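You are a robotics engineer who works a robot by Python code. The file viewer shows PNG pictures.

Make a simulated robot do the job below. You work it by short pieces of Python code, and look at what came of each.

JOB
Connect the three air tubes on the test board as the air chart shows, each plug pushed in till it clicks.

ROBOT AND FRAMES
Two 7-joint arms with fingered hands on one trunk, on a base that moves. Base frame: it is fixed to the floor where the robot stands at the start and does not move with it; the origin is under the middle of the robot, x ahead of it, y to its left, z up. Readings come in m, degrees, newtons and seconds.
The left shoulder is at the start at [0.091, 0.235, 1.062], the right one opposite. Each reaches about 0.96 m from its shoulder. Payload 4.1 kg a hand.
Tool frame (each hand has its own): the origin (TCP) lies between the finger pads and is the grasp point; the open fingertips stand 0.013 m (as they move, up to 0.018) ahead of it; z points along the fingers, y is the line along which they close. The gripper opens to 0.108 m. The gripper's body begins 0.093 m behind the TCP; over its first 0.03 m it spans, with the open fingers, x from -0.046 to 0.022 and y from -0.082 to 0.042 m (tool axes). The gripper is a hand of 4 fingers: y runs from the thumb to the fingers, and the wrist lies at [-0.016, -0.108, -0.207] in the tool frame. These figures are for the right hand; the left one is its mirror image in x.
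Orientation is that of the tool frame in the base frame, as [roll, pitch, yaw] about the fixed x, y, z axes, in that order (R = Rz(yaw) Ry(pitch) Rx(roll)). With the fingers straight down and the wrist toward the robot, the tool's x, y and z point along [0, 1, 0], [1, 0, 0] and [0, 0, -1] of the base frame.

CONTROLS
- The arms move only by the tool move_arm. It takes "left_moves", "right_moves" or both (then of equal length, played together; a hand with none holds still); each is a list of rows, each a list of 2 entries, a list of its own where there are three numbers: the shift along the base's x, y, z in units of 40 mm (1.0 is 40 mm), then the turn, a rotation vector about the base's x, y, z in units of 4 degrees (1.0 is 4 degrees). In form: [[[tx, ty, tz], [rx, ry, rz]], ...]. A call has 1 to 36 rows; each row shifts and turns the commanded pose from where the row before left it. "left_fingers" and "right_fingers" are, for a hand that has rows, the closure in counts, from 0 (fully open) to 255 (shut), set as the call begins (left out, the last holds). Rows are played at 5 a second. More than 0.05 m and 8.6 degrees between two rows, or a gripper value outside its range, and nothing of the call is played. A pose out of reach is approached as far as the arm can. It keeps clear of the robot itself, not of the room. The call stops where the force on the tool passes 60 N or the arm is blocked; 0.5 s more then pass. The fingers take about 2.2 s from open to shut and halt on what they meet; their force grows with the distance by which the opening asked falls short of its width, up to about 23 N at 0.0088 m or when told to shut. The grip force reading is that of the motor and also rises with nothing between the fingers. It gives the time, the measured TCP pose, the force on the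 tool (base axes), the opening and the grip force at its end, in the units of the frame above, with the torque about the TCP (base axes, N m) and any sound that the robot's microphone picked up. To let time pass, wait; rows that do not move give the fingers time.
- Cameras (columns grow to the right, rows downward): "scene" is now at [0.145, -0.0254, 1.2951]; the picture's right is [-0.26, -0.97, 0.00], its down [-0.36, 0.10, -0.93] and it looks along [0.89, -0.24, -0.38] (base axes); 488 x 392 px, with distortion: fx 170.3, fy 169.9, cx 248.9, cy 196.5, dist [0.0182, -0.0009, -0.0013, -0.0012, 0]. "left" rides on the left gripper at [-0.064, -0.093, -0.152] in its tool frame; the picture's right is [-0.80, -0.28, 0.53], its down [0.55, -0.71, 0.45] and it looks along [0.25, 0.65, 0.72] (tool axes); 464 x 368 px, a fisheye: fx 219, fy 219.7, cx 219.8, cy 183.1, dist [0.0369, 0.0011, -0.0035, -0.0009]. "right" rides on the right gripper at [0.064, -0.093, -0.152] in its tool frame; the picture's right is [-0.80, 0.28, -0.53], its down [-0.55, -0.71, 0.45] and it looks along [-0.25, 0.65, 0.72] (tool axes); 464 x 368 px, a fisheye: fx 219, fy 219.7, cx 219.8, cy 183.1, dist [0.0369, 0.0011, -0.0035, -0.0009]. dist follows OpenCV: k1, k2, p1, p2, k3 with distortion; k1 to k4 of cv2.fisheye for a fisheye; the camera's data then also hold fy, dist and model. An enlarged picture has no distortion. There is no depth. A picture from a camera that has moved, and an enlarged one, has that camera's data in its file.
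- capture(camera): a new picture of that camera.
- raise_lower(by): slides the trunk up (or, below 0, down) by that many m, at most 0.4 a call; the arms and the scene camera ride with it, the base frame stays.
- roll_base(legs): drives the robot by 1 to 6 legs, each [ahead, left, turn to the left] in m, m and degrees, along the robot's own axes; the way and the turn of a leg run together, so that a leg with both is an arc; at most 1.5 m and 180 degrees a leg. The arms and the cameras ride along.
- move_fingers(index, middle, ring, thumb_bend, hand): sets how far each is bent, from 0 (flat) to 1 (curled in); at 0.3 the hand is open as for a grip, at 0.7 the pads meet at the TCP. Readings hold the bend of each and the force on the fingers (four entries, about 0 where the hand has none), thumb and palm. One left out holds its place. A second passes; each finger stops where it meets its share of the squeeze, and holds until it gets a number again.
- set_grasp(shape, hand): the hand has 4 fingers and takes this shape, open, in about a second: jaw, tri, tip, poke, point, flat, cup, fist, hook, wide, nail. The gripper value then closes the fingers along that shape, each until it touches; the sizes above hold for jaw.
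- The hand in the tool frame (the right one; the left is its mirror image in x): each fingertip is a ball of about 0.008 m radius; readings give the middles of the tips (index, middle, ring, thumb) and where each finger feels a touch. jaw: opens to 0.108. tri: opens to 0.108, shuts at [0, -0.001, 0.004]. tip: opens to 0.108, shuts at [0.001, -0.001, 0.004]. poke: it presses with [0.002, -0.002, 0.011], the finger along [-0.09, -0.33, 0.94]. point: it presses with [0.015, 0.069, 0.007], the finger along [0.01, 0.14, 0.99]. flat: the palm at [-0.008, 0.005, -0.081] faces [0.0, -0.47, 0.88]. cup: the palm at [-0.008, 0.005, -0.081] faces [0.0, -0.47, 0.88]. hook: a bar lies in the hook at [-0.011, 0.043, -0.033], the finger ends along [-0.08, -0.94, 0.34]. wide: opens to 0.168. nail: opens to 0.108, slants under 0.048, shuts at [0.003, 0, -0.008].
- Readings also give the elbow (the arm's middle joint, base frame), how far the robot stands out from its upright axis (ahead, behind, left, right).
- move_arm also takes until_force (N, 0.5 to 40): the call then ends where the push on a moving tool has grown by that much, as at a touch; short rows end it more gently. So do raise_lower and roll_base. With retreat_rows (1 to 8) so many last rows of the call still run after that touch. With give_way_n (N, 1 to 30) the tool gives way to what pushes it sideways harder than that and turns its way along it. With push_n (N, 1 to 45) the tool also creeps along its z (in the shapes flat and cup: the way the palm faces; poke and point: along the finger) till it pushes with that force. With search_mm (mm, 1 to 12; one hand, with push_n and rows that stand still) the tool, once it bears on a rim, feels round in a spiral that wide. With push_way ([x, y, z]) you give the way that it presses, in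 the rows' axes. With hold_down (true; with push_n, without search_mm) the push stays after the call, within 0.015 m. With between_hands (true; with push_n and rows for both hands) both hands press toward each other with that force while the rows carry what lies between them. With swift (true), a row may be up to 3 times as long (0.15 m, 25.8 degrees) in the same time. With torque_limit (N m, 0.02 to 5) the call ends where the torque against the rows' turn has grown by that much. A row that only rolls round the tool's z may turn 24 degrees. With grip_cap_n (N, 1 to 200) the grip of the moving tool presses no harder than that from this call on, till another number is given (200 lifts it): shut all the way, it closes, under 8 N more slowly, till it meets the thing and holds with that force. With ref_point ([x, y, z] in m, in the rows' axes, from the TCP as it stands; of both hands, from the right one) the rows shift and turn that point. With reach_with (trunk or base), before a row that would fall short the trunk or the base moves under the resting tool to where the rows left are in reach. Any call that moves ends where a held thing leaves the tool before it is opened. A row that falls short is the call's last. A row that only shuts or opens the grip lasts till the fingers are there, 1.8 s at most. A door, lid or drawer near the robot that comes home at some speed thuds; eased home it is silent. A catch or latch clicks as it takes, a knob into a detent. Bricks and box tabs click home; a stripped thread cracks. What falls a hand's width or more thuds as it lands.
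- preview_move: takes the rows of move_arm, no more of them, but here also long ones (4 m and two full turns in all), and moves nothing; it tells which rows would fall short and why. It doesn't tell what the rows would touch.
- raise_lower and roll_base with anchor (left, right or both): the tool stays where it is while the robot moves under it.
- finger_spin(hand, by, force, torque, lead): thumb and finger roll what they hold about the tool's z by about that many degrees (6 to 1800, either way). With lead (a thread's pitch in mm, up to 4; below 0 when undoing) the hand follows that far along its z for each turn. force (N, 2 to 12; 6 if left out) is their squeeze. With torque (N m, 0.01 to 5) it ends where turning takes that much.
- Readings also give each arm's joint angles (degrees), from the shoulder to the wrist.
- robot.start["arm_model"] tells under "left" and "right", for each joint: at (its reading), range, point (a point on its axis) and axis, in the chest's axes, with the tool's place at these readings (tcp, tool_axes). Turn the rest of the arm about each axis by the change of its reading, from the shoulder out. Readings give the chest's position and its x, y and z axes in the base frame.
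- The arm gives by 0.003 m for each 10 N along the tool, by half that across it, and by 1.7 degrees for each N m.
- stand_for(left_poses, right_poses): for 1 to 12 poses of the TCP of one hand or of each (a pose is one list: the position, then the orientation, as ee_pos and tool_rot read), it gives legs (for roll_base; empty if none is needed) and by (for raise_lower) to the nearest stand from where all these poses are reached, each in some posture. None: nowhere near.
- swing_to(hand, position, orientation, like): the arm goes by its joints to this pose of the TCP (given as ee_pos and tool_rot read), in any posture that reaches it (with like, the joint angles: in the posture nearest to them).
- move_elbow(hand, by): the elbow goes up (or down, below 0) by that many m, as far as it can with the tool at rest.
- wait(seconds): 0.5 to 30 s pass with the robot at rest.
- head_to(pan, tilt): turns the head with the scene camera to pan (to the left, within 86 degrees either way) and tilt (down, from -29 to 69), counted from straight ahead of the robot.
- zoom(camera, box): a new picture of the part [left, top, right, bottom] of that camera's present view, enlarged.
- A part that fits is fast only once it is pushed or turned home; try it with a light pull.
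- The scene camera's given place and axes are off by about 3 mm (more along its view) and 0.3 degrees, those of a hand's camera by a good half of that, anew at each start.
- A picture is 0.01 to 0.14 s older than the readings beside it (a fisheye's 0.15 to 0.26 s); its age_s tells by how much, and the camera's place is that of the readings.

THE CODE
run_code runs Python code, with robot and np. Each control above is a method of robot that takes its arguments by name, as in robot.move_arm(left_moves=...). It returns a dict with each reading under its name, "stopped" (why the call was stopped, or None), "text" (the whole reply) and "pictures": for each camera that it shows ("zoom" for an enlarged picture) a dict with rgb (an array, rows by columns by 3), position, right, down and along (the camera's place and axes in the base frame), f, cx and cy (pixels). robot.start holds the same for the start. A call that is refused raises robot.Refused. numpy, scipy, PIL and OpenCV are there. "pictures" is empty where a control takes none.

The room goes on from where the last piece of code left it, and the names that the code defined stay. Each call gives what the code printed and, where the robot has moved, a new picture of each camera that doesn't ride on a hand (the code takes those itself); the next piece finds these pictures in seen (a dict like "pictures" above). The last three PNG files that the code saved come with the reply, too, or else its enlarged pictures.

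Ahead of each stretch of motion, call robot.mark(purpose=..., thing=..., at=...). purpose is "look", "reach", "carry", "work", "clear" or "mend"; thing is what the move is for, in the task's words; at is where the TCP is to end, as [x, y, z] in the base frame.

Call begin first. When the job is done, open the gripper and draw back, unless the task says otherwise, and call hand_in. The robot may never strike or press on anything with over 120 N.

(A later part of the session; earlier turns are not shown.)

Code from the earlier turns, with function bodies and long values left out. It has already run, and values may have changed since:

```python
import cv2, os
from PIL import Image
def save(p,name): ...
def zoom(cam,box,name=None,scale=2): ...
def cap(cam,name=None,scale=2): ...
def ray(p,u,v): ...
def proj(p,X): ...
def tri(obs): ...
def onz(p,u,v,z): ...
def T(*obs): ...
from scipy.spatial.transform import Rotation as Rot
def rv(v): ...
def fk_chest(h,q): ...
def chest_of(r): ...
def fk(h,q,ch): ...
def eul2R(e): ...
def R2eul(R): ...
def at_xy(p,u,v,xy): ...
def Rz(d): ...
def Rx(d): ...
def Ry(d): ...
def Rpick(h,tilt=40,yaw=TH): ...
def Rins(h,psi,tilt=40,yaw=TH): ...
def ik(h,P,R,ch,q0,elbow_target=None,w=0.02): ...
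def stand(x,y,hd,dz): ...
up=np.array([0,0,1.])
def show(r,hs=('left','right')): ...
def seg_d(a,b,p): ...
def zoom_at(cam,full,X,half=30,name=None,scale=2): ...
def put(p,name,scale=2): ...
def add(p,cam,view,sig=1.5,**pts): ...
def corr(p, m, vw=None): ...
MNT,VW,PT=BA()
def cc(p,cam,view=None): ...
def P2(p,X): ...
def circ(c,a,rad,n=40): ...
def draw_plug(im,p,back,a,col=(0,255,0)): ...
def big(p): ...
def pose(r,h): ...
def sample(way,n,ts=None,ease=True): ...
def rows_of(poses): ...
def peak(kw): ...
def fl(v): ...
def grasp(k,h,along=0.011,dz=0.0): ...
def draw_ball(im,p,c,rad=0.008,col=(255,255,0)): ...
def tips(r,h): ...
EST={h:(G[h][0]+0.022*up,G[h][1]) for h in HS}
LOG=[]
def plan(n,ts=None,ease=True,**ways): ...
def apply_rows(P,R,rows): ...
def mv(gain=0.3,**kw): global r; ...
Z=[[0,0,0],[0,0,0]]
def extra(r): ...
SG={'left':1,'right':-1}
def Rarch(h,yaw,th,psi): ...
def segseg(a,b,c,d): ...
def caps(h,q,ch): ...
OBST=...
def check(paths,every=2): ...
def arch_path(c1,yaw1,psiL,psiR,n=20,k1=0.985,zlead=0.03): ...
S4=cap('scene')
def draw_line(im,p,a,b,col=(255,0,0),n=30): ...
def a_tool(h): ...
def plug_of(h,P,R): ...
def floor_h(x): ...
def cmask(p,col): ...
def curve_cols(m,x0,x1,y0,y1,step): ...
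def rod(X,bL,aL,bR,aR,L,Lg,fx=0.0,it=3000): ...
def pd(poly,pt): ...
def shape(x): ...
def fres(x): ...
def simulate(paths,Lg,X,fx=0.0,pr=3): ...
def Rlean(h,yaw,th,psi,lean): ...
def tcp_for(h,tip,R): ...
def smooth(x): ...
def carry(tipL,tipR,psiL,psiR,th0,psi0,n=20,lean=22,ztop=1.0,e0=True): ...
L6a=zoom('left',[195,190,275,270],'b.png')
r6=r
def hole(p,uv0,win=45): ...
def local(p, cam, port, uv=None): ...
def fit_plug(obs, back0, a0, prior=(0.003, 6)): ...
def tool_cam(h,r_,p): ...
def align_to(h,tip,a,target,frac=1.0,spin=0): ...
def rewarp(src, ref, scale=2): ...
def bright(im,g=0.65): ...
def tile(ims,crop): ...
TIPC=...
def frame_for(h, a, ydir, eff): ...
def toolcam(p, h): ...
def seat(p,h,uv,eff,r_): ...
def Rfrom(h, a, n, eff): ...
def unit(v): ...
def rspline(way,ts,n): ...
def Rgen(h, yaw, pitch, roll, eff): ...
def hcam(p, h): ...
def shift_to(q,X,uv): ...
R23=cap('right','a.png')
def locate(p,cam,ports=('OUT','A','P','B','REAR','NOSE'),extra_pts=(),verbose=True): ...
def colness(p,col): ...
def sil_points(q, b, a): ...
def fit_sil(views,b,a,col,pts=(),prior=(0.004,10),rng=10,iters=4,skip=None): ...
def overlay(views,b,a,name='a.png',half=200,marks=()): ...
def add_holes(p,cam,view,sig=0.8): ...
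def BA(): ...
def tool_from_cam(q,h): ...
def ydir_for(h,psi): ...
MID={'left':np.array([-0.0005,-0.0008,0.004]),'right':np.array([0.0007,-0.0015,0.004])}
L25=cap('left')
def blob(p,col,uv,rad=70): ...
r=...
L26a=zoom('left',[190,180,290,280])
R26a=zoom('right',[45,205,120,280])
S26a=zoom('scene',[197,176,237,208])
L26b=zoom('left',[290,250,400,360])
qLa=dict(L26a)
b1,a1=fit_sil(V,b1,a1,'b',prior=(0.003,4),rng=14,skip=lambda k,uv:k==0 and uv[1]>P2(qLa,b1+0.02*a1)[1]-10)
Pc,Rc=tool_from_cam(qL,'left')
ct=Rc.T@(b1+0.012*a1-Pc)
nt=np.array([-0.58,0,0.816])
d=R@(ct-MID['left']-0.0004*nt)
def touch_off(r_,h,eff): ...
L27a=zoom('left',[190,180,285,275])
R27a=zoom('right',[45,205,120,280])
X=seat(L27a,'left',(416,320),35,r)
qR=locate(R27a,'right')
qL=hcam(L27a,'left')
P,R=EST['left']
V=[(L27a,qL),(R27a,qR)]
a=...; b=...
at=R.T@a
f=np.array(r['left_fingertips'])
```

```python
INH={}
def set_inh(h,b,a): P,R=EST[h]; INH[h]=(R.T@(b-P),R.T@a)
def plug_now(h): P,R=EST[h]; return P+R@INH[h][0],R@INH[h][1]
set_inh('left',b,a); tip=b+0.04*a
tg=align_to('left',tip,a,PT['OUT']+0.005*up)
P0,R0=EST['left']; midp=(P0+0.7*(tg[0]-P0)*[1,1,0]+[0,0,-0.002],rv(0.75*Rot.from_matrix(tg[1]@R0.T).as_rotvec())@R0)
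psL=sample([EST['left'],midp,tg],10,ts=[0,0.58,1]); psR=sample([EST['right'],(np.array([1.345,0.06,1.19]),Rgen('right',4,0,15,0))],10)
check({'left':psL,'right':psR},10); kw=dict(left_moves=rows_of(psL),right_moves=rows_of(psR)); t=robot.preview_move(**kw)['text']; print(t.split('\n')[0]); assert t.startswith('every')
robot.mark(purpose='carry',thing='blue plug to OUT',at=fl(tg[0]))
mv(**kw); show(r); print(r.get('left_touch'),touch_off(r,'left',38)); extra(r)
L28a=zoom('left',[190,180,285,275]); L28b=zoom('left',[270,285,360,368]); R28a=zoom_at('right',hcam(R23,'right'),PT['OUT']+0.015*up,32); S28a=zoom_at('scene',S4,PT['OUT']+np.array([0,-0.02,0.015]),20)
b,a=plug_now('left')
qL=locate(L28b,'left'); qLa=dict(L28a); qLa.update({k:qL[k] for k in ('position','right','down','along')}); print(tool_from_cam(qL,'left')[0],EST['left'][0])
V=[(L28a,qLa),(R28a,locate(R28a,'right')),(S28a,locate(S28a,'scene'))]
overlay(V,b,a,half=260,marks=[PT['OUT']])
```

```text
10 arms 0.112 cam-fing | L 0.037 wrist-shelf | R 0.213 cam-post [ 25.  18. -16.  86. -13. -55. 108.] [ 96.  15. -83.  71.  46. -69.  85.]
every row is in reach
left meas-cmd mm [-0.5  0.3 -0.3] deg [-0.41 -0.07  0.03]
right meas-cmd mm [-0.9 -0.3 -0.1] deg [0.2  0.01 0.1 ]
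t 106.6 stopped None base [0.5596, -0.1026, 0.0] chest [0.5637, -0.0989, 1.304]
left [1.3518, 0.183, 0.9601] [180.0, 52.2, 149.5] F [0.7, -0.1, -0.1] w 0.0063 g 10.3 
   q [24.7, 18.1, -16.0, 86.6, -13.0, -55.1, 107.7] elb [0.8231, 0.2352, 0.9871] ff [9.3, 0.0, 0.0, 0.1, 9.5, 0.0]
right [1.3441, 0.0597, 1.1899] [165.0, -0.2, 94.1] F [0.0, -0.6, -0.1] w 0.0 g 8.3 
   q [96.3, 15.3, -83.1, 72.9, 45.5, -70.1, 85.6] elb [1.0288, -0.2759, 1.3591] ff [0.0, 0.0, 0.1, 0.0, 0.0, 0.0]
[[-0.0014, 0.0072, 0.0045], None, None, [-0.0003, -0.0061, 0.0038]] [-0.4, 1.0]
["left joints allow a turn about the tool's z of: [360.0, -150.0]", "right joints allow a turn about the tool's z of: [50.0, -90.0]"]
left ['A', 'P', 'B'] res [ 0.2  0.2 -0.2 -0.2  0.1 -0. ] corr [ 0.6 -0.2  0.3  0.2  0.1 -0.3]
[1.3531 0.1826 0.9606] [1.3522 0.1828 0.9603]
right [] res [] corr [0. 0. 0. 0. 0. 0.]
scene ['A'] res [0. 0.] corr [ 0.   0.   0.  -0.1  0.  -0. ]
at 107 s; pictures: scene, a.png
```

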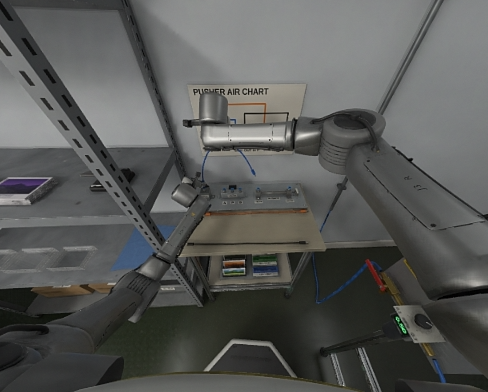

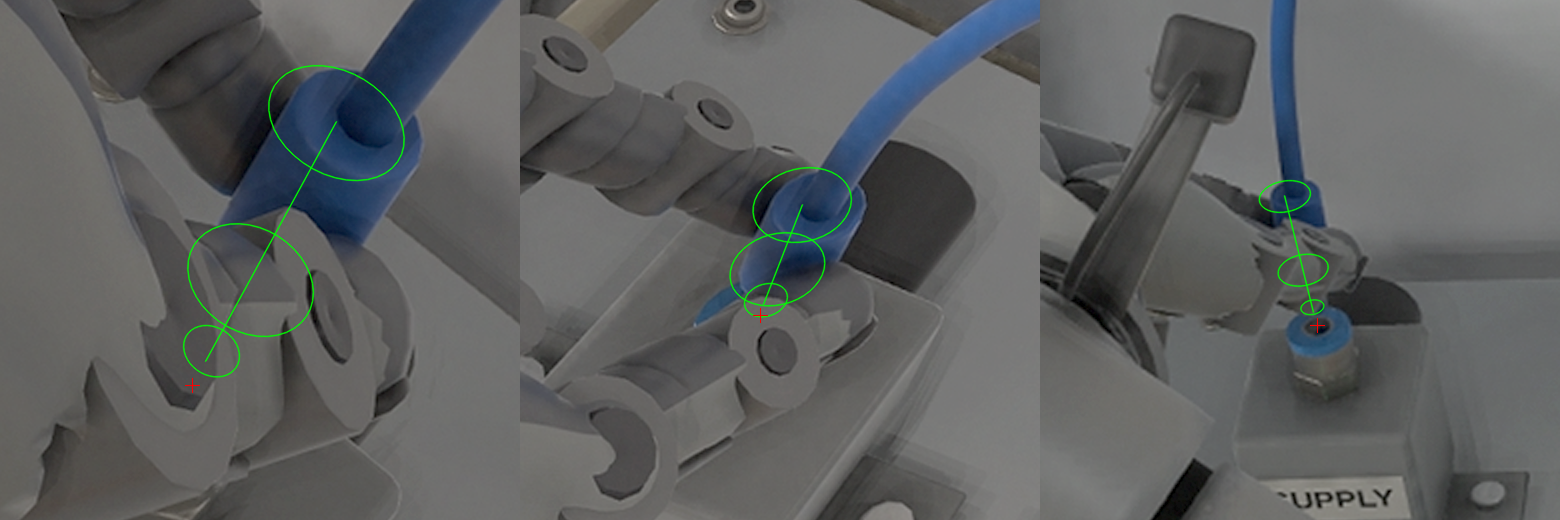

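```python
def crop(p,q,X,half=90,k=5,marks=(),g=0.6):
    im=bright(big(p),g); c=np.int32(P2(q,X)); im=cv2.copyMakeBorder(im,half,half,half,half,cv2.BORDER_CONSTANT)
    im=cv2.resize(im[c[1]:c[1]+2*half,c[0]:c[0]+2*half],None,fx=k,fy=k,interpolation=cv2.INTER_CUBIC); print('crop origin',c-half,'scale',k); return im
S28b=zoom_at('scene',S4,PT['OUT']+np.array([0,0,0.018]),12)
qS=dict(S28b); qS.update({k:V[2][1][k] for k in ('position','right','down','along')})
Image.fromarray(bright(big(S28b),0.6)).save('a.png'); Image.fromarray(bright(big(R28a))).save('b.png'); Image.fromarray(bright(big(L28a))).save('c.png')
print(P2(qS,PT['OUT']),P2(qS,b+0.04*a),P2(qS,b),P2(V[1][1],b),P2(V[0][1],b))
```

```text
[554.2953 466.643 ] [548.2268 444.4682] [500.5559 252.3343] [562.485  338.1072] [400.4001 323.2007]
at 110 s; pictures: a.png, b.png, c.png
```

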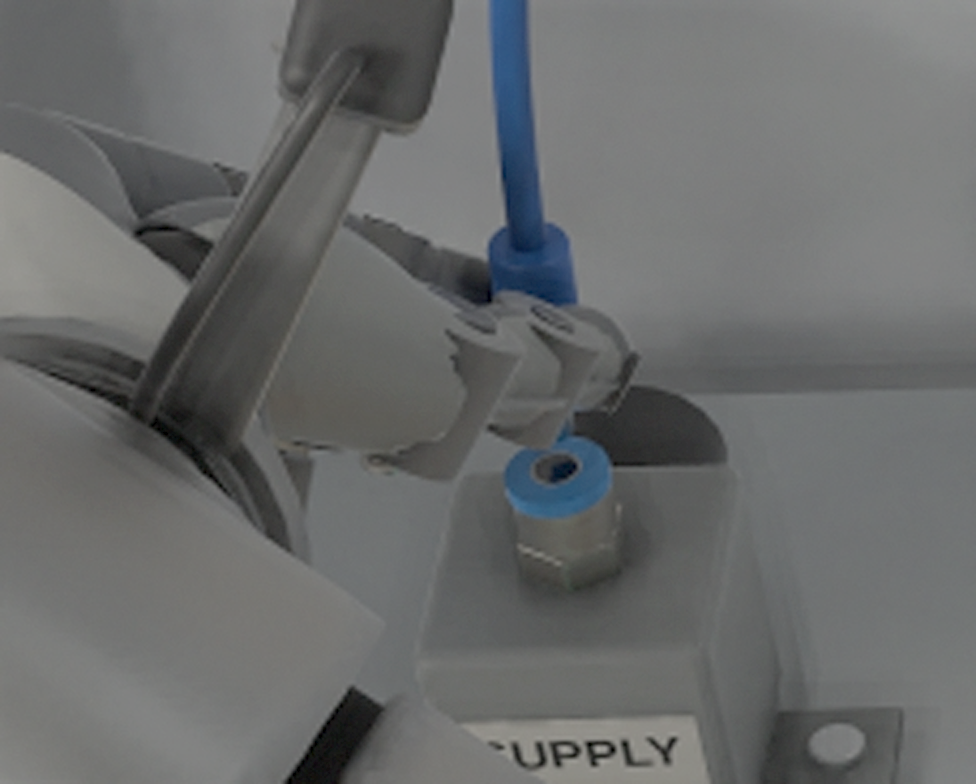

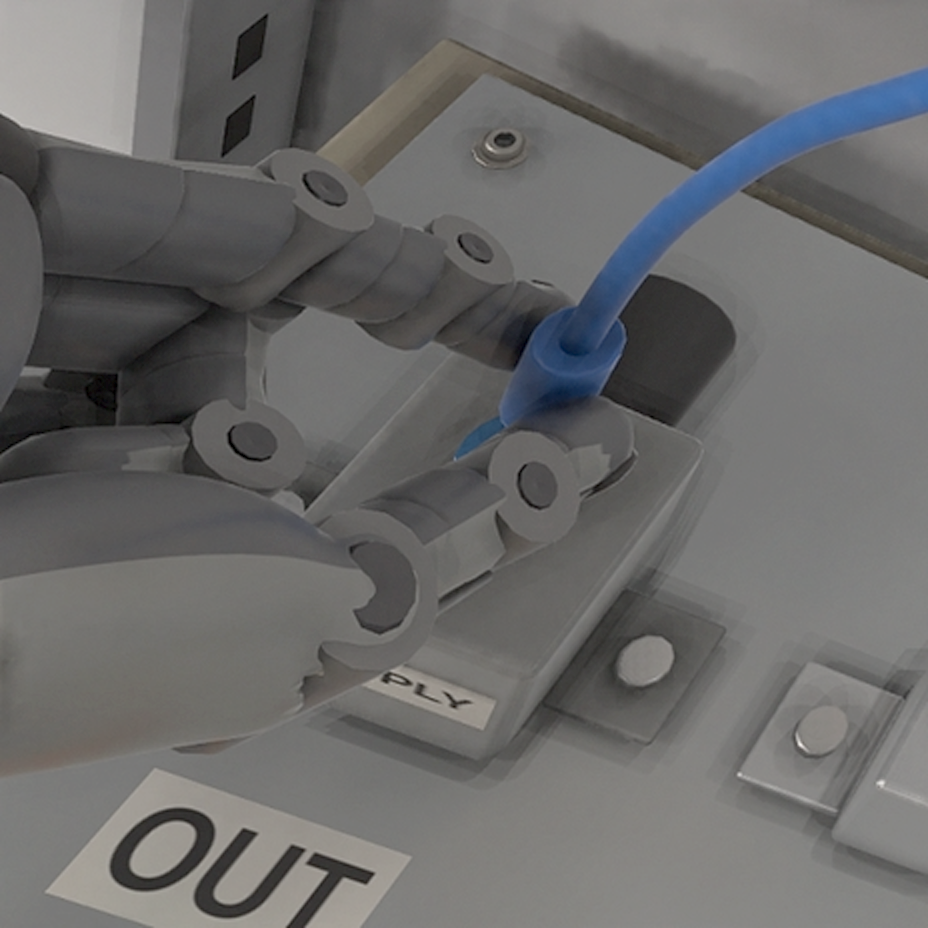

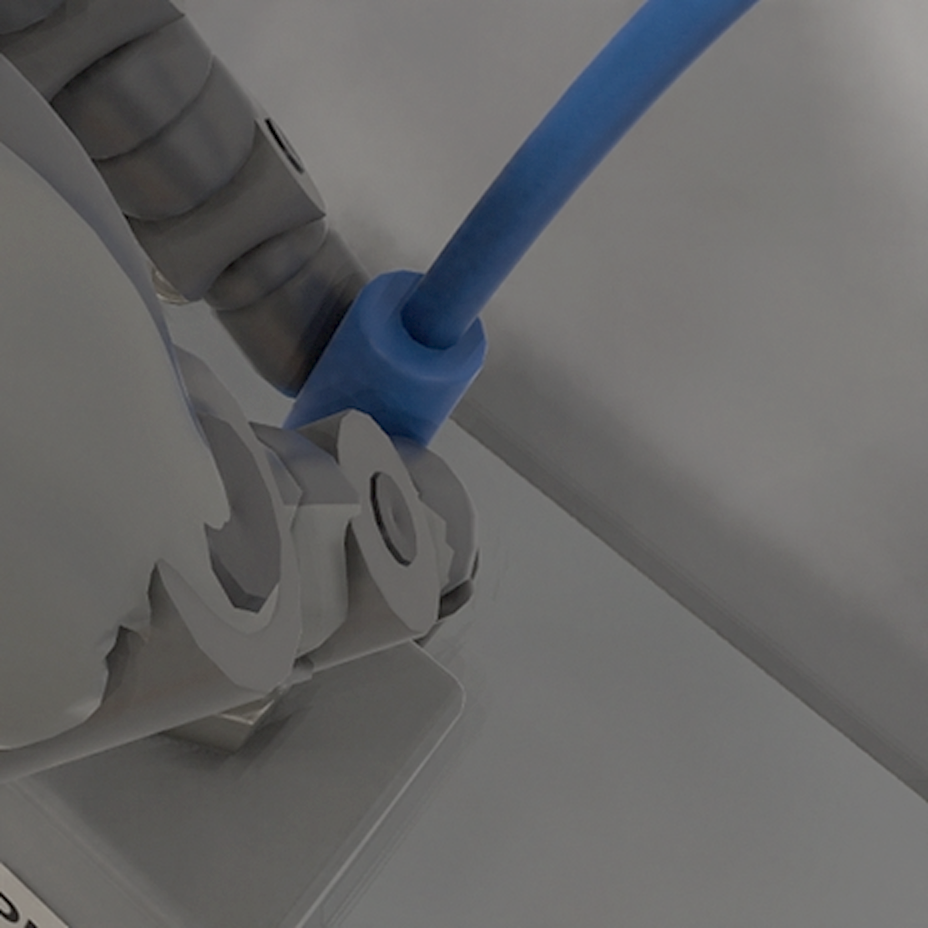

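```python
import inspect
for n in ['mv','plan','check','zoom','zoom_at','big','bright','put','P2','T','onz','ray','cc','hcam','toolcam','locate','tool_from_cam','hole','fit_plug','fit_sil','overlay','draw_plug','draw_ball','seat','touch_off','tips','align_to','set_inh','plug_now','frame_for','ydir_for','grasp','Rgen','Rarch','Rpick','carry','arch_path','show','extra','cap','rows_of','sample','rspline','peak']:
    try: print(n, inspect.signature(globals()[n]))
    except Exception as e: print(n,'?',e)
S29=zoom_at('scene',S4,PT['OUT']+np.array([0,0,0.02]),22) if False else None
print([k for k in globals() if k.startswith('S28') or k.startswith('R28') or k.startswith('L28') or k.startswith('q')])
import os,glob
print(sorted(glob.glob('*.png'),key=os.path.getmtime)[-8:], os.getcwd())
```

```text
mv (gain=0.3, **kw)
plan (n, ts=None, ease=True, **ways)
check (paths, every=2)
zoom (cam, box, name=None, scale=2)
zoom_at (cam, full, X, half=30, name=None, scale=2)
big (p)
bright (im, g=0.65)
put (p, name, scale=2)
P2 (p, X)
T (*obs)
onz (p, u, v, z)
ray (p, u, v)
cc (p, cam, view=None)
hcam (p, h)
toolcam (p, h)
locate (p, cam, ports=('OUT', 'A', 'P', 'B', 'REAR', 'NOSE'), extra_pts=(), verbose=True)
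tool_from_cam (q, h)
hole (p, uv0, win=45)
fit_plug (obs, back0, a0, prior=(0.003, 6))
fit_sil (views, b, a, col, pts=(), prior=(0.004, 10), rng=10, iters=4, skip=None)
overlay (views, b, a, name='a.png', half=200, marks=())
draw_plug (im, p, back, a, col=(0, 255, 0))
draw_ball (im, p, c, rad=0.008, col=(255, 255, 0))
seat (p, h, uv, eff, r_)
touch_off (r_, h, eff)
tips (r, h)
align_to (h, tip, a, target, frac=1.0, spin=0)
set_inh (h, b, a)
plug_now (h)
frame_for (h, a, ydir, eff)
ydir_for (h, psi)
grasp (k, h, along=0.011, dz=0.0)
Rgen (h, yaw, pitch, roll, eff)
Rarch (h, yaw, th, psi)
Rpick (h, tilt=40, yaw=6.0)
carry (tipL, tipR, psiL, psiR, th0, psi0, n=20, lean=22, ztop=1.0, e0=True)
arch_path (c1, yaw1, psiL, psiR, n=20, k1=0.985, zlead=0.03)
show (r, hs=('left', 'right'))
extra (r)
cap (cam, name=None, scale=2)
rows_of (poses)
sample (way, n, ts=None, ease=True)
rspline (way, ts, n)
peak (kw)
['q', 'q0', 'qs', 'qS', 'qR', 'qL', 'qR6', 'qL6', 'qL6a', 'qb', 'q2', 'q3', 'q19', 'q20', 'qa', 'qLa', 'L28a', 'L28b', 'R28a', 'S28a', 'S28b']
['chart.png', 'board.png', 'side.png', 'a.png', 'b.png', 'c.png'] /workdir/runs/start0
at 110 s; pictures: none, as the robot has not moved
```

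```python
Xp=PT['OUT']+np.array([0,0,0.022])
S29=zoom_at('scene',S4,Xp,22,'a.png')
R29=zoom_at('right',hcam(R23,'right'),Xp,32,'b.png')
L29=zoom_at('left',hcam(L25,'left'),Xp,48,'c.png')
print(plug_now('left'))
for p in (S29,R29,L29): print(p['position'],p['rgb'].shape,p['f'],P2(p,PT['OUT']),P2(p,plug_now('left')[0]))
```

```text
(array([1.3562, 0.1815, 0.9735]), array([ 0.0004, -0.0022, -1.    ]))
[ 0.6978 -0.094   1.5186] (392, 488, 3) 1513.0 [507.6851 451.1178] [477.7536 332.7275]
[1.2123 0.1136 1.3113] (464, 464, 3) 869.2 [497.8742 460.5925] [539.6319 348.1605]
[1.2366 0.1442 1.1035] (464, 464, 3) 981.6 [395.6819 568.7935] [539.1091 308.9218]
at 113 s; pictures: a.png, b.png, c.png
```

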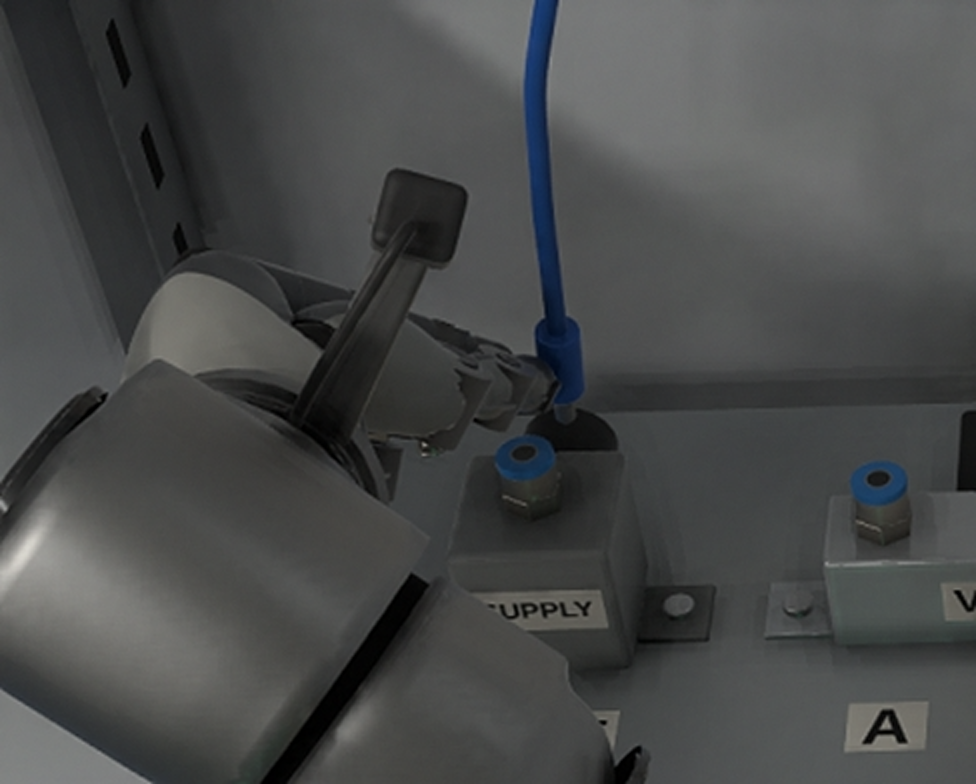

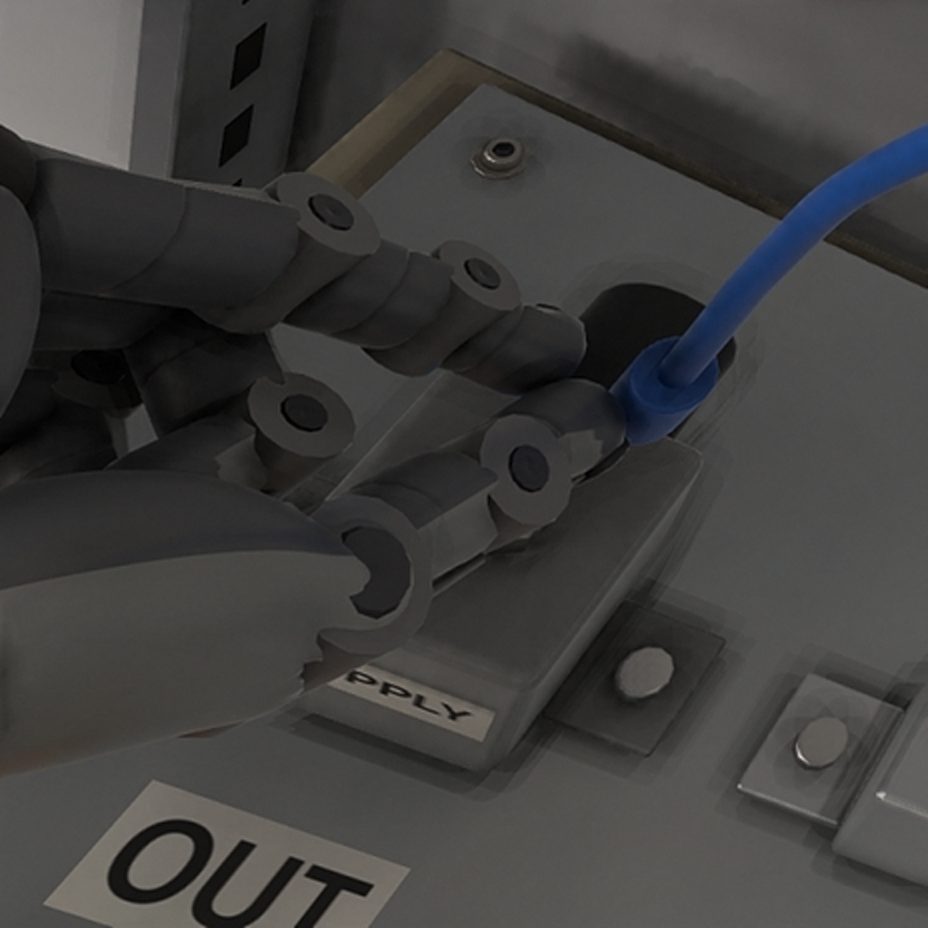

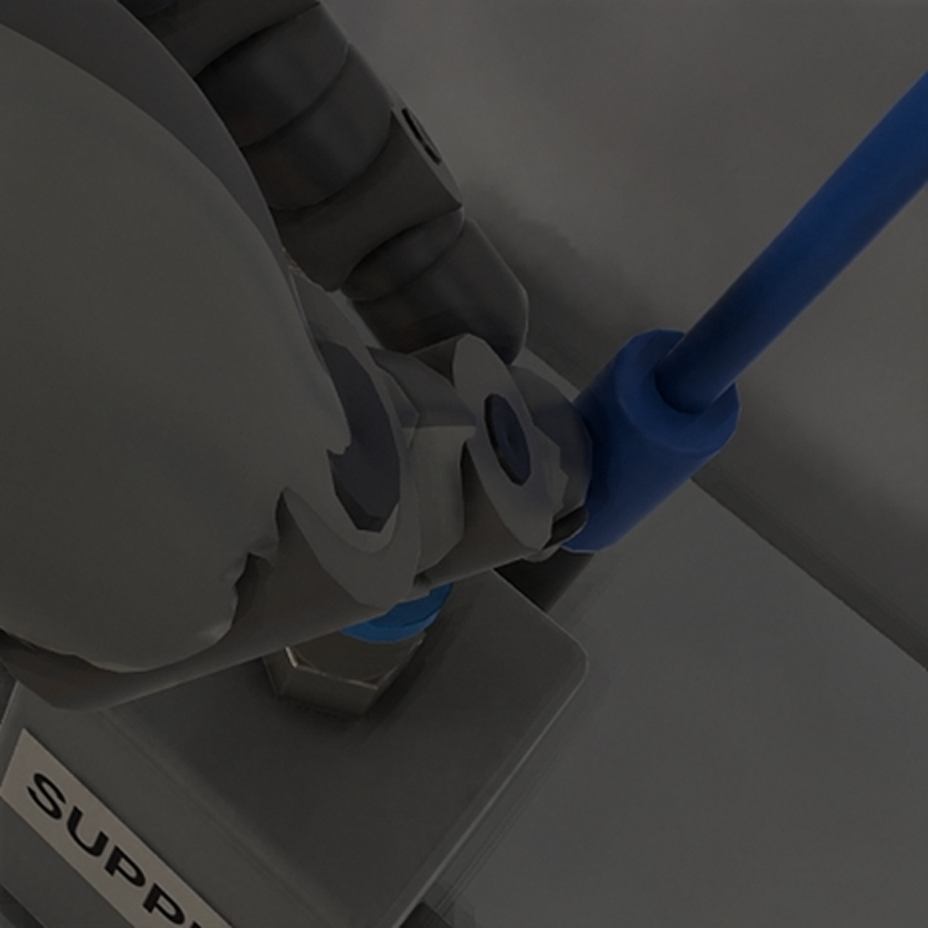

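```python
for e in LOG:
    s='t %.1f'%e['t']
    for h in ('left','right'):
        s+=' | %s w %.4f F %.1f'%(h[0],e[h+'_gripper_width'],e[h+'_grip_force'])
        if h+'_touch' in e:
            ft=np.array(e[h+'_fingertips'])*1000
            s+=' I%s T%s'%(np.round(ft[0],1).tolist(),np.round(ft[3],1).tolist())
            s+=' touch '+str([None if (t is None or isinstance(t,str)) else np.round(np.array(t)*1000,1).tolist() for t in e[h+'_touch']])
    print(s, e.get('stopped'))
print(robot.start.keys())
```

```text
t 24.4 | l w 0.0302 F 0.0 I[-0.4, 23.6, 4.3] T[1.8, -24.0, 2.9] touch [[-3.1, 25.8, 13.2], None, None, None] | r w 0.0283 F 0.1 I[0.1, 22.5, 4.7] T[-1.8, -23.8, 3.0] touch [[2.7, 24.9, 13.8], None, None, None] None
t 26.9 | l w 0.0056 F 23.5 I[-1.8, 9.4, 4.9] T[-1.5, -11.4, 2.5] touch [[-2.7, 6.6, 6.8], None, None, [-2.5, -6.0, 4.3]] | r w 0.0061 F 23.4 I[1.3, 10.2, 3.4] T[1.4, -11.8, 2.8] touch [[1.7, 5.3, 5.2], None, None, [2.7, -7.0, 3.7]] None
t 29.2 | l w 0.0052 F 10.5 I[-0.4, 10.0, 5.6] T[-0.1, -11.9, 2.8] touch [[-2.2, 4.2, 6.7], None, None, [-2.3, -5.9, 5.5]] | r w 0.0068 F 10.4 I[1.3, 10.2, 3.4] T[-0.3, -13.3, 3.2] touch [[1.5, 5.3, 5.6], None, None, [1.9, -7.6, 5.0]] None
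t 35.4 | l w 0.0051 F 10.2 I[-0.4, 10.0, 5.6] T[-0.8, -10.6, 3.0] touch [[-2.2, 6.3, 6.5], None, None, [-2.2, -6.1, 5.7]] | r w 0.0002 F 16.3 stopped in row 14 (right hand): the held thing left the tool; the commanded pose is now the measured one
t 38.7 | l w 0.0057 F 10.1 I[-0.4, 10.0, 5.6] T[-0.8, -10.6, 3.0] touch [[-2.0, 6.4, 6.4], None, None, [-1.3, -6.1, 5.3]] | r w 0.0002 F 23.0 None
t 45.9 | l w 0.0150 F 0.0 | r w 0.0002 F 23.0 None
t 50.5 | l w 0.0150 F 0.0 | r w 0.0272 F 0.1 None
t 52.3 | l w 0.0150 F 0.1 | r w 0.0256 F 0.1 I[0.6, 20.8, 5.0] T[-1.0, -22.3, 3.2] touch [[2.3, 22.9, 13.9], None, None, None] stopped in row 4 (right hand): the force on the tool changed by as much as was asked; the commanded pose now lies on the row's line, as far along as the tool got
t 54.0 | l w 0.0150 F 0.0 | r w 0.0096 F 5.2 I[1.1, 11.4, 3.9] T[0.4, -13.3, 3.0] touch [[1.8, 8.5, 8.7], None, None, [1.3, -7.0, 4.4]] None
t 56.3 | l w 0.0150 F 0.0 | r w 0.0191 F 0.0 I[0.2, 17.1, 5.6] T[-0.2, -18.1, 2.5] touch [[2.7, 21.3, 10.7], None, None, None] None
t 57.8 | l w 0.0150 F 0.1 | r w 0.0017 F 3.5 I[1.0, 8.2, 4.2] T[0.3, -14.2, 4.6] touch [[1.0, 4.2, 5.3], None, None, [-0.3, -8.4, 6.2]] None
t 61.3 | l w 0.0150 F 0.1 | r w 0.0005 F 4.1 stopped in row 14 (right hand): the held thing left the tool; the commanded pose is now the measured one
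t 69.1 | l w 0.0150 F 0.0 | r w 0.0270 F 0.1 None
t 70.6 | l w 0.0150 F 0.1 | r w 0.0270 F 0.1 None
t 72.6 | l w 0.0150 F 0.2 | r w 0.0041 F 9.5 I[0.6, 9.6, 5.2] T[0.0, -13.7, 3.6] touch [[0.9, 5.2, 4.7], None, None, [-0.2, -7.8, 3.5]] None
t 75.7 | l w 0.0150 F 0.1 | r w 0.0035 F 10.2 I[2.6, 9.5, 4.8] T[-0.1, -14.2, 2.9] touch [[1.9, 5.3, 5.6], None, None, [0.6, -7.0, 3.9]] None
t 76.8 | l w 0.0150 F 0.0 | r w 0.0095 F 0.0 None
t 80.6 | l w 0.0150 F 0.0 | r w 0.0319 F 0.0 None
t 81.9 | l w 0.0150 F 0.0 | r w 0.0319 F 0.1 None
t 83.8 | l w 0.0150 F 0.0 | r w 0.0000 F 7.9 None
t 87.5 | l w 0.0150 F 0.0 | r w 0.0000 F 7.8 None
t 95.1 | l w 0.0394 F 0.1 | r w 0.0000 F 7.4 None
t 98.3 | l w 0.0311 F 0.0 | r w 0.0000 F 8.1 None
t 102.3 | l w 0.0217 F 0.1 | r w 0.0000 F 7.6 None
t 104.1 | l w 0.0064 F 10.2 I[-1.3, 12.1, 5.1] T[-0.1, -11.6, 2.7] touch [[-1.7, 6.9, 5.4], None, None, [-1.7, -6.3, 3.9]] | r w 0.0000 F 8.1 None
t 106.6 | l w 0.0063 F 10.3 I[-1.3, 12.1, 5.1] T[-0.1, -11.6, 2.7] touch [[-1.4, 7.2, 4.5], None, None, [-0.3, -6.1, 3.8]] | r w 0.0000 F 8.3 None
dict_keys(['stopped', 'text', 't', 'left_ee_pos', 'left_tool_rot', 'left_wrist_force', 'left_ft_torque', 'left_gripper_width', 'left_grip_force', 'left_shape', 'left_bend', 'left_finger forces', 'left_fingertips', 'left_joint angles', 'left_elbow', 'right_ee_pos', 'right_tool_rot', 'right_wrist_force', 'right_ft_torque', 'right_gripper_width', 'right_grip_force', 'right_shape', 'right_bend', 'right_finger forces', 'right_fingertips', 'right_joint angles', 'right_elbow', 'trunk travel left (down, up)', 'robot x, y, heading', 'stands out', 'chest position', 'chest axes', 'head pan, tilt', 'pictures', 'arm_model'])
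at 113 s; pictures: none, as the robot has not moved
```

```python
Xp=np.array([1.358,0.172,0.957])
S30=zoom_at('scene',S4,Xp,14,None)
R30=zoom_at('right',hcam(R23,'right'),Xp,20,None)
L30=zoom_at('left',hcam(L25,'left'),Xp,36,None)
from PIL import Image
for p,n in ((S30,'a.png'),(R30,'b.png'),(L30,'c.png')):
    im=Image.fromarray(bright(p['rgb'])); im.resize((im.width*2,im.height*2),Image.LANCZOS).save(n)
```

```text
at 113 s; pictures: a.png, b.png, c.png
```

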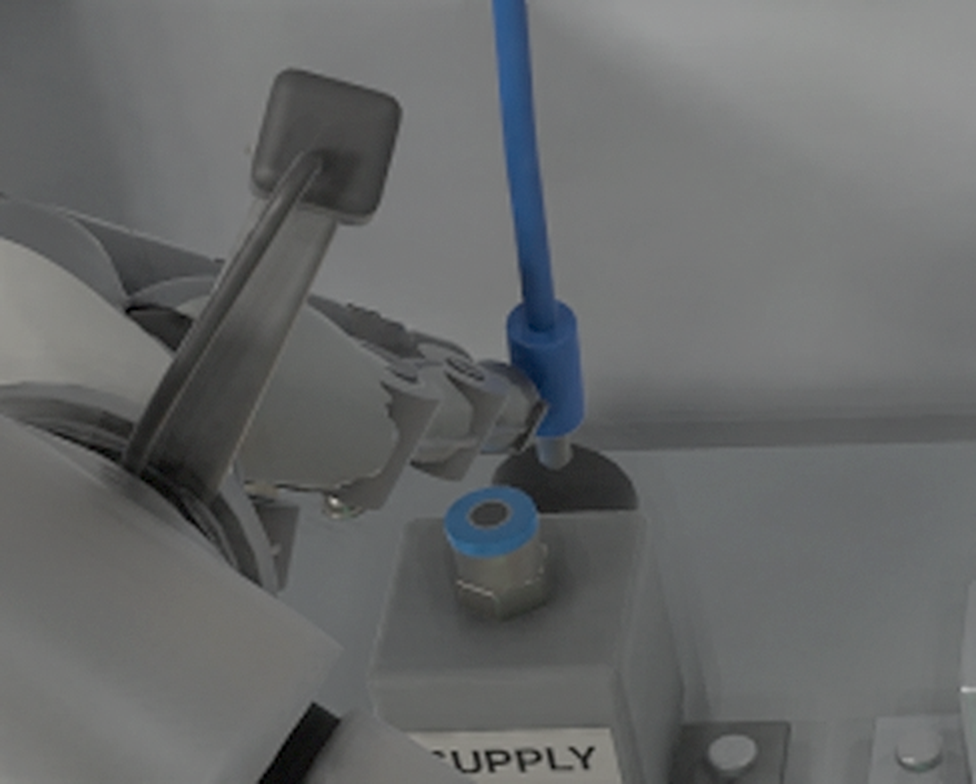

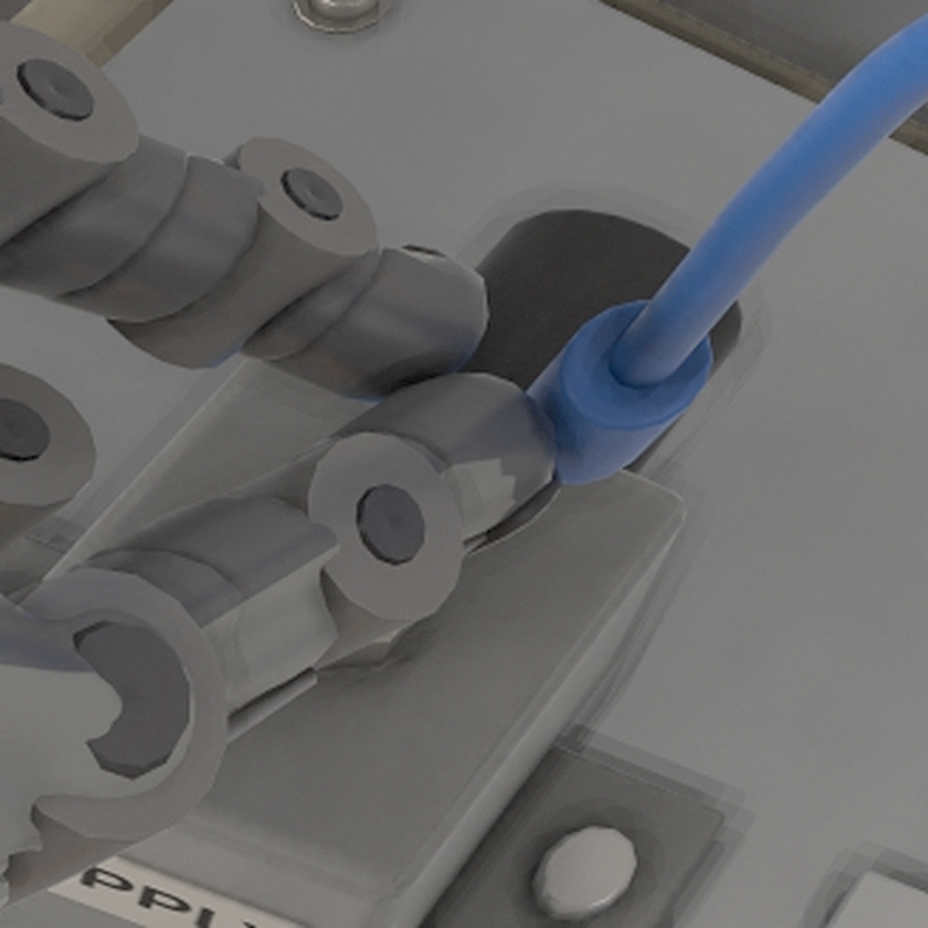

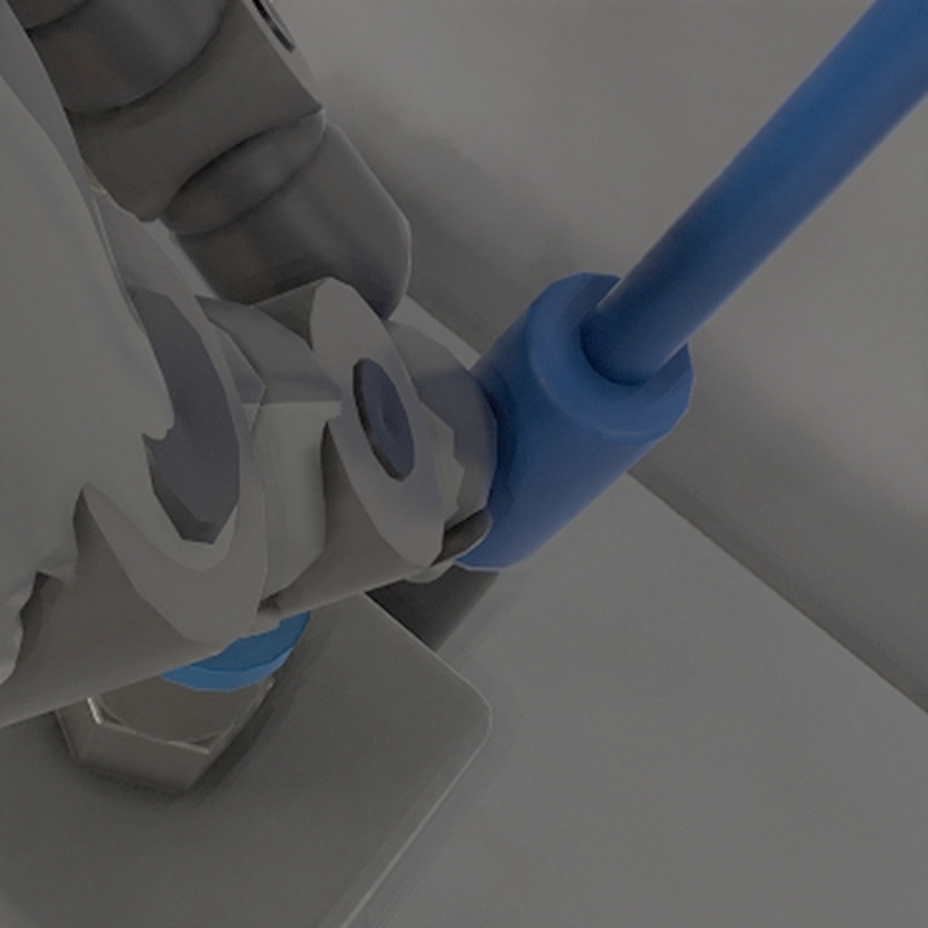

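```python
import dis
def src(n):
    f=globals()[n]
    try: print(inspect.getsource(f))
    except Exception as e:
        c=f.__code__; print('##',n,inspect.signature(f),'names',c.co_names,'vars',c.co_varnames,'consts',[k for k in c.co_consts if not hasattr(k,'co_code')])
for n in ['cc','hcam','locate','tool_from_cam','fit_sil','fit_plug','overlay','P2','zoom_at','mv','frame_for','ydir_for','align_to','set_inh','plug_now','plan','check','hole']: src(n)
print(MID,TIPC)
print({k:(v if k!='rgb' else v.shape) for k,v in qS.items()})
print({k:(v if k!='rgb' else v.shape) for k,v in S28b.items()})
```

```text
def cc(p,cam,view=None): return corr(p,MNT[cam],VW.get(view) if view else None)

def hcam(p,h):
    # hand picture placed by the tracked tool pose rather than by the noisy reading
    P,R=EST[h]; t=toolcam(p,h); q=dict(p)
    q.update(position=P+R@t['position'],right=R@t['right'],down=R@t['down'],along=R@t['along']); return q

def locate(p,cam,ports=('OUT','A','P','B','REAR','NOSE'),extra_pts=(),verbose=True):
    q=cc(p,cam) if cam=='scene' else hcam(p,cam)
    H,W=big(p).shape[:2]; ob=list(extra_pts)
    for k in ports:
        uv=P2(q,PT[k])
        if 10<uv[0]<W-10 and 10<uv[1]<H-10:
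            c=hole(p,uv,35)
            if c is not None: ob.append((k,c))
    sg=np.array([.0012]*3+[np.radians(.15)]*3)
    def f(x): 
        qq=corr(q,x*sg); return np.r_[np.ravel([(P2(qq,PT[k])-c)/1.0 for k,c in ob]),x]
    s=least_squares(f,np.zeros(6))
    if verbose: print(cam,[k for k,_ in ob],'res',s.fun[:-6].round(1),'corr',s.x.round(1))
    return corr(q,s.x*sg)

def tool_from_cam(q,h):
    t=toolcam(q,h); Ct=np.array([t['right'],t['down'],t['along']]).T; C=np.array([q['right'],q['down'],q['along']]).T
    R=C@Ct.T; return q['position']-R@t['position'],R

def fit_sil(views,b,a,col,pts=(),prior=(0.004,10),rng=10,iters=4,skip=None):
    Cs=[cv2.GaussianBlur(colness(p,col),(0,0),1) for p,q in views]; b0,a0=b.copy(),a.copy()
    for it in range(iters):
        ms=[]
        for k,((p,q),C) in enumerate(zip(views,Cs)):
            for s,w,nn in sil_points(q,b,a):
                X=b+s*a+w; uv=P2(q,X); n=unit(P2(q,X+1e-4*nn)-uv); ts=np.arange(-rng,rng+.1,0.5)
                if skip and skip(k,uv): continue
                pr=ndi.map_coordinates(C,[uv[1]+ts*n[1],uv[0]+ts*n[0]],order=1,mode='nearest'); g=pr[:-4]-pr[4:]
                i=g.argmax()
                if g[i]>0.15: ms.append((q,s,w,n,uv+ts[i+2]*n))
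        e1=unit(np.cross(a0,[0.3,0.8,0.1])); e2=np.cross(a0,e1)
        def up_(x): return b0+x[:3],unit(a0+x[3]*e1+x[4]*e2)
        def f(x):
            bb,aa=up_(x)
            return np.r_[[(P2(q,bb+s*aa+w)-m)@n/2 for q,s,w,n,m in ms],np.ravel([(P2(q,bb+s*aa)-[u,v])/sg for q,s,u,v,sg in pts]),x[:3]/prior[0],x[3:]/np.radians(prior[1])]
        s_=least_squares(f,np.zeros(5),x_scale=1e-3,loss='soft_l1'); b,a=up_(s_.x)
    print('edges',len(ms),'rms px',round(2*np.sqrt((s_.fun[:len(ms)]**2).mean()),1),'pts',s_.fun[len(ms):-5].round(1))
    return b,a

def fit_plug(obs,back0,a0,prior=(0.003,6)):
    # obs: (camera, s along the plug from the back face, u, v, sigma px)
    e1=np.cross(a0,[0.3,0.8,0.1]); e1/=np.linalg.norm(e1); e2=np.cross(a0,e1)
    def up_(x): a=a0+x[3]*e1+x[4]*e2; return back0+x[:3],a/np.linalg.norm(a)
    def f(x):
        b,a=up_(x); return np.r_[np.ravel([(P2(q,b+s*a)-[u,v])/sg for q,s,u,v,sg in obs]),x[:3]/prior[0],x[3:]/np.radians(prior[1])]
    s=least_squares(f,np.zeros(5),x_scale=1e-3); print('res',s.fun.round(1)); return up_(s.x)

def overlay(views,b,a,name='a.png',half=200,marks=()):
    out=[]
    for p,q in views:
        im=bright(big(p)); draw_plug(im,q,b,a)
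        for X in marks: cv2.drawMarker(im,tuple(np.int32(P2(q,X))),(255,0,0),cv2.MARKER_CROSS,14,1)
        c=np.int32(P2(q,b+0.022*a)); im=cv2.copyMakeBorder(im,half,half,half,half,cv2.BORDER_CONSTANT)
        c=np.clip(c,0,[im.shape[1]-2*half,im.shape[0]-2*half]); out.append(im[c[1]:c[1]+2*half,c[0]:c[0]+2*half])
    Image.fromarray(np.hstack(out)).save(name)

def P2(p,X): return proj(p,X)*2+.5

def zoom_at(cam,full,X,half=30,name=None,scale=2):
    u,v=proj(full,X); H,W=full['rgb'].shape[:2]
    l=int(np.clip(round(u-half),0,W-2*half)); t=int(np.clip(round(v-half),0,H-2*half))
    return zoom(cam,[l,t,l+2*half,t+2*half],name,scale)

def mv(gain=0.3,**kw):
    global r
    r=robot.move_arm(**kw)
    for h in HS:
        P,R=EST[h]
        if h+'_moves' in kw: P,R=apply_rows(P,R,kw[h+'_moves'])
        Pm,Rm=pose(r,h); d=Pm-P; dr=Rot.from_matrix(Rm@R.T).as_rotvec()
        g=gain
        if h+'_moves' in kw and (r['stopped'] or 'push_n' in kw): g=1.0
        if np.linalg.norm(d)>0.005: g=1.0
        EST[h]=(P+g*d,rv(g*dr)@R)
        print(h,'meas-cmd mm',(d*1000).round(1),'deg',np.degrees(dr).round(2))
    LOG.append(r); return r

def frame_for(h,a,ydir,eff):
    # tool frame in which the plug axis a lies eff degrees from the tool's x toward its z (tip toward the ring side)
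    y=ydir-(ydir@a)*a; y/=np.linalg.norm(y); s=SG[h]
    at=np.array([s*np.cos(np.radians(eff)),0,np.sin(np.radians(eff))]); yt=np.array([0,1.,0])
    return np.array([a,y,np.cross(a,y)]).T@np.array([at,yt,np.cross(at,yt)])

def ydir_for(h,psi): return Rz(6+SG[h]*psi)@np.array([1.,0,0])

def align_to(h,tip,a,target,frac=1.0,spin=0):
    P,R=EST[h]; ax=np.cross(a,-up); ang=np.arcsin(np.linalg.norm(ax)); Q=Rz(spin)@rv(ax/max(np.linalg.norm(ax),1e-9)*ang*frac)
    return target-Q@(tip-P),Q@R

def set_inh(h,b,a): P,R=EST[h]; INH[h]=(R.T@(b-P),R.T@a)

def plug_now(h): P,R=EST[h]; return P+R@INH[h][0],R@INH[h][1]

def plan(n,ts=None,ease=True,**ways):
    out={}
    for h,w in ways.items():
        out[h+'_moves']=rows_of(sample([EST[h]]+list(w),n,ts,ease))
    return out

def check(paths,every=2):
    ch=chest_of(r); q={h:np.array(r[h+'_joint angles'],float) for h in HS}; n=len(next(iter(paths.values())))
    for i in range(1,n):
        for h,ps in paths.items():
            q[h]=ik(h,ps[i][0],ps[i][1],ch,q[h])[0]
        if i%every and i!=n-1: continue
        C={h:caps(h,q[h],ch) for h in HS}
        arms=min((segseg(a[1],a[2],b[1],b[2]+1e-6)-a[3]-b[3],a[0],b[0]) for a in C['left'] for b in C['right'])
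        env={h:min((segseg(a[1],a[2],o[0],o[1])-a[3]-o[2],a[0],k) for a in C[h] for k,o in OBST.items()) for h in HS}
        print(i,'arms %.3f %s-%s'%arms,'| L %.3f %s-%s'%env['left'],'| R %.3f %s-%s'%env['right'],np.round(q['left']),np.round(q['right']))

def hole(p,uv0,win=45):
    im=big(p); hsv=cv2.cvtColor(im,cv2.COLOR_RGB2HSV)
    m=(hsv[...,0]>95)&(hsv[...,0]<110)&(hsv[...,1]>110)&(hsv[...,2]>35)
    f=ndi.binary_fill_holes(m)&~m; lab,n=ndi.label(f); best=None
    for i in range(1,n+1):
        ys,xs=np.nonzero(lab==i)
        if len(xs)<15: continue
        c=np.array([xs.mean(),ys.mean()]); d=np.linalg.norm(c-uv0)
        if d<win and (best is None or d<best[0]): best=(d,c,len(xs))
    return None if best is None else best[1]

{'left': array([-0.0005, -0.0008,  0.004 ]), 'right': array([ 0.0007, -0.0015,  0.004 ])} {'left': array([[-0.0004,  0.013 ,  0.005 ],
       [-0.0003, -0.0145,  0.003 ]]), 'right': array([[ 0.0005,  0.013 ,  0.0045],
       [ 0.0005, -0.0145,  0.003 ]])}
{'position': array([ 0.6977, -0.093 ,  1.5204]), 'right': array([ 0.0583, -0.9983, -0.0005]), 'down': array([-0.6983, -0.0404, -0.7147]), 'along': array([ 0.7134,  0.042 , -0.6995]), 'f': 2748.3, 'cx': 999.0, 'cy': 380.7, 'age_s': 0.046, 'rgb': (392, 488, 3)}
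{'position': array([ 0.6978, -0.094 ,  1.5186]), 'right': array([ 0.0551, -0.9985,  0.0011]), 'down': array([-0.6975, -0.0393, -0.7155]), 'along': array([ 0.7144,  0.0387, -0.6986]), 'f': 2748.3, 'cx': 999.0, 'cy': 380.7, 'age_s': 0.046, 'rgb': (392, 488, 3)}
at 113 s; pictures: none, as the robot has not moved
```

```python
import time
qS30=locate(S30,'scene'); qR30=hcam(R30,'right'); qL30=hcam(L30,'left')
b0,a0=plug_now('left')
b,a=fit_plug([(qS30,0,542,322,2),(qR30,0,636,362,2),(qL30,0,610,356,3),(qS30,0.0385,554,456,3)],b0,a0,prior=(0.02,15))
t0=time.time(); views=[(S30,qS30),(R30,qR30),(L30,qL30)]
b,a=fit_sil(views,b,a,'b',pts=[(qS30,0.0385,554,456,3)]); print('fit time',time.time()-t0)
print(b,a,'tip',b+0.04*a,'tip-OUT',(b+0.04*a-PT['OUT'])*1000,'tilt',np.degrees(np.arccos(-a[2])))
overlay(views,b,a,'a.png',230,marks=[PT['OUT']])
P,R=EST['left']; print('in tool',R.T@(b+0.012*a-P)*1000)
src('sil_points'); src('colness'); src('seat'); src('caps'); print(OBST)
bH,aH=b,a
```

```text
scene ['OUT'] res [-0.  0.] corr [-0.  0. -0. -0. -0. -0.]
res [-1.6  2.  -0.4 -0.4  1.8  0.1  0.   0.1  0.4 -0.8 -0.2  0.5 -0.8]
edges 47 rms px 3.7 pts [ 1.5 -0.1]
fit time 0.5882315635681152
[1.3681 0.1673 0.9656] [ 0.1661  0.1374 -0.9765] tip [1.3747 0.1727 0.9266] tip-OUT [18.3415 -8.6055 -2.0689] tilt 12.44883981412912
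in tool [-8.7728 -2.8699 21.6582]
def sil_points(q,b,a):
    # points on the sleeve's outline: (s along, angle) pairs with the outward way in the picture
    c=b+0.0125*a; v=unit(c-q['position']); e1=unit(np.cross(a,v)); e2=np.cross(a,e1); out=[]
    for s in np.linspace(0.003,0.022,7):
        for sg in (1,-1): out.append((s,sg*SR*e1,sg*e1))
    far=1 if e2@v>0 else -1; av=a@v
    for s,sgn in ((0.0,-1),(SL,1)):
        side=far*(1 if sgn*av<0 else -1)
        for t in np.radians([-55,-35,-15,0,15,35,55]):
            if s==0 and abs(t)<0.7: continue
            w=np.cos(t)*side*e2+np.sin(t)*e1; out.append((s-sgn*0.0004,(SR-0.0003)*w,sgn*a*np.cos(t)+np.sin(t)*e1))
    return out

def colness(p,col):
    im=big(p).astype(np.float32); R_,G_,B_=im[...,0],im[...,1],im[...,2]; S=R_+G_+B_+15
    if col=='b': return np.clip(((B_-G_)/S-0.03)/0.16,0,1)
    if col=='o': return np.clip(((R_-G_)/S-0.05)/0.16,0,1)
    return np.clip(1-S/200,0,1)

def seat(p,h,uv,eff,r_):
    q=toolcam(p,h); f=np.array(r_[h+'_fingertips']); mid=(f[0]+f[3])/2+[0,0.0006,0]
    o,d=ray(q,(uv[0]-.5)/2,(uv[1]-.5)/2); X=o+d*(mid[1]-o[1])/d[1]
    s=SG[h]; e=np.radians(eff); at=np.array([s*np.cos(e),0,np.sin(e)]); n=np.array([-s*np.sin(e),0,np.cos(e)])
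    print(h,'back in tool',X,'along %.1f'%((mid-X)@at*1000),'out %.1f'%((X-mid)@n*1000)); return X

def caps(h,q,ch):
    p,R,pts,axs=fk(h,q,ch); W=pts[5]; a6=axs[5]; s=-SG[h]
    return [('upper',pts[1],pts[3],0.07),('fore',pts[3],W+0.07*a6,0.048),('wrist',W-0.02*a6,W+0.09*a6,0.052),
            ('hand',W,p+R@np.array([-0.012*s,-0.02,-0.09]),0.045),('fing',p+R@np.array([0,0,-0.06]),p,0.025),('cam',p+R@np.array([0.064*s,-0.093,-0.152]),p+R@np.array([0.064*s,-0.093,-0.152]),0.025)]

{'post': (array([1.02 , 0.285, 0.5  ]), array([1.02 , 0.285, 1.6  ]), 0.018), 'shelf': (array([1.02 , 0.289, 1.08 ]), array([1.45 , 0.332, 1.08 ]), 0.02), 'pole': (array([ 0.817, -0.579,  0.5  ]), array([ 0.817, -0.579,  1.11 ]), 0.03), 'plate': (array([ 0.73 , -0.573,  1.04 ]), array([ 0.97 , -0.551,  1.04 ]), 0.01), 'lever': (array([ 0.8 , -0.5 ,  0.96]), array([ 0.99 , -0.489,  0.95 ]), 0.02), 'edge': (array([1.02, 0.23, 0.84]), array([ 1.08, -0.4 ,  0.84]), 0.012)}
at 113 s; pictures: a.png
```

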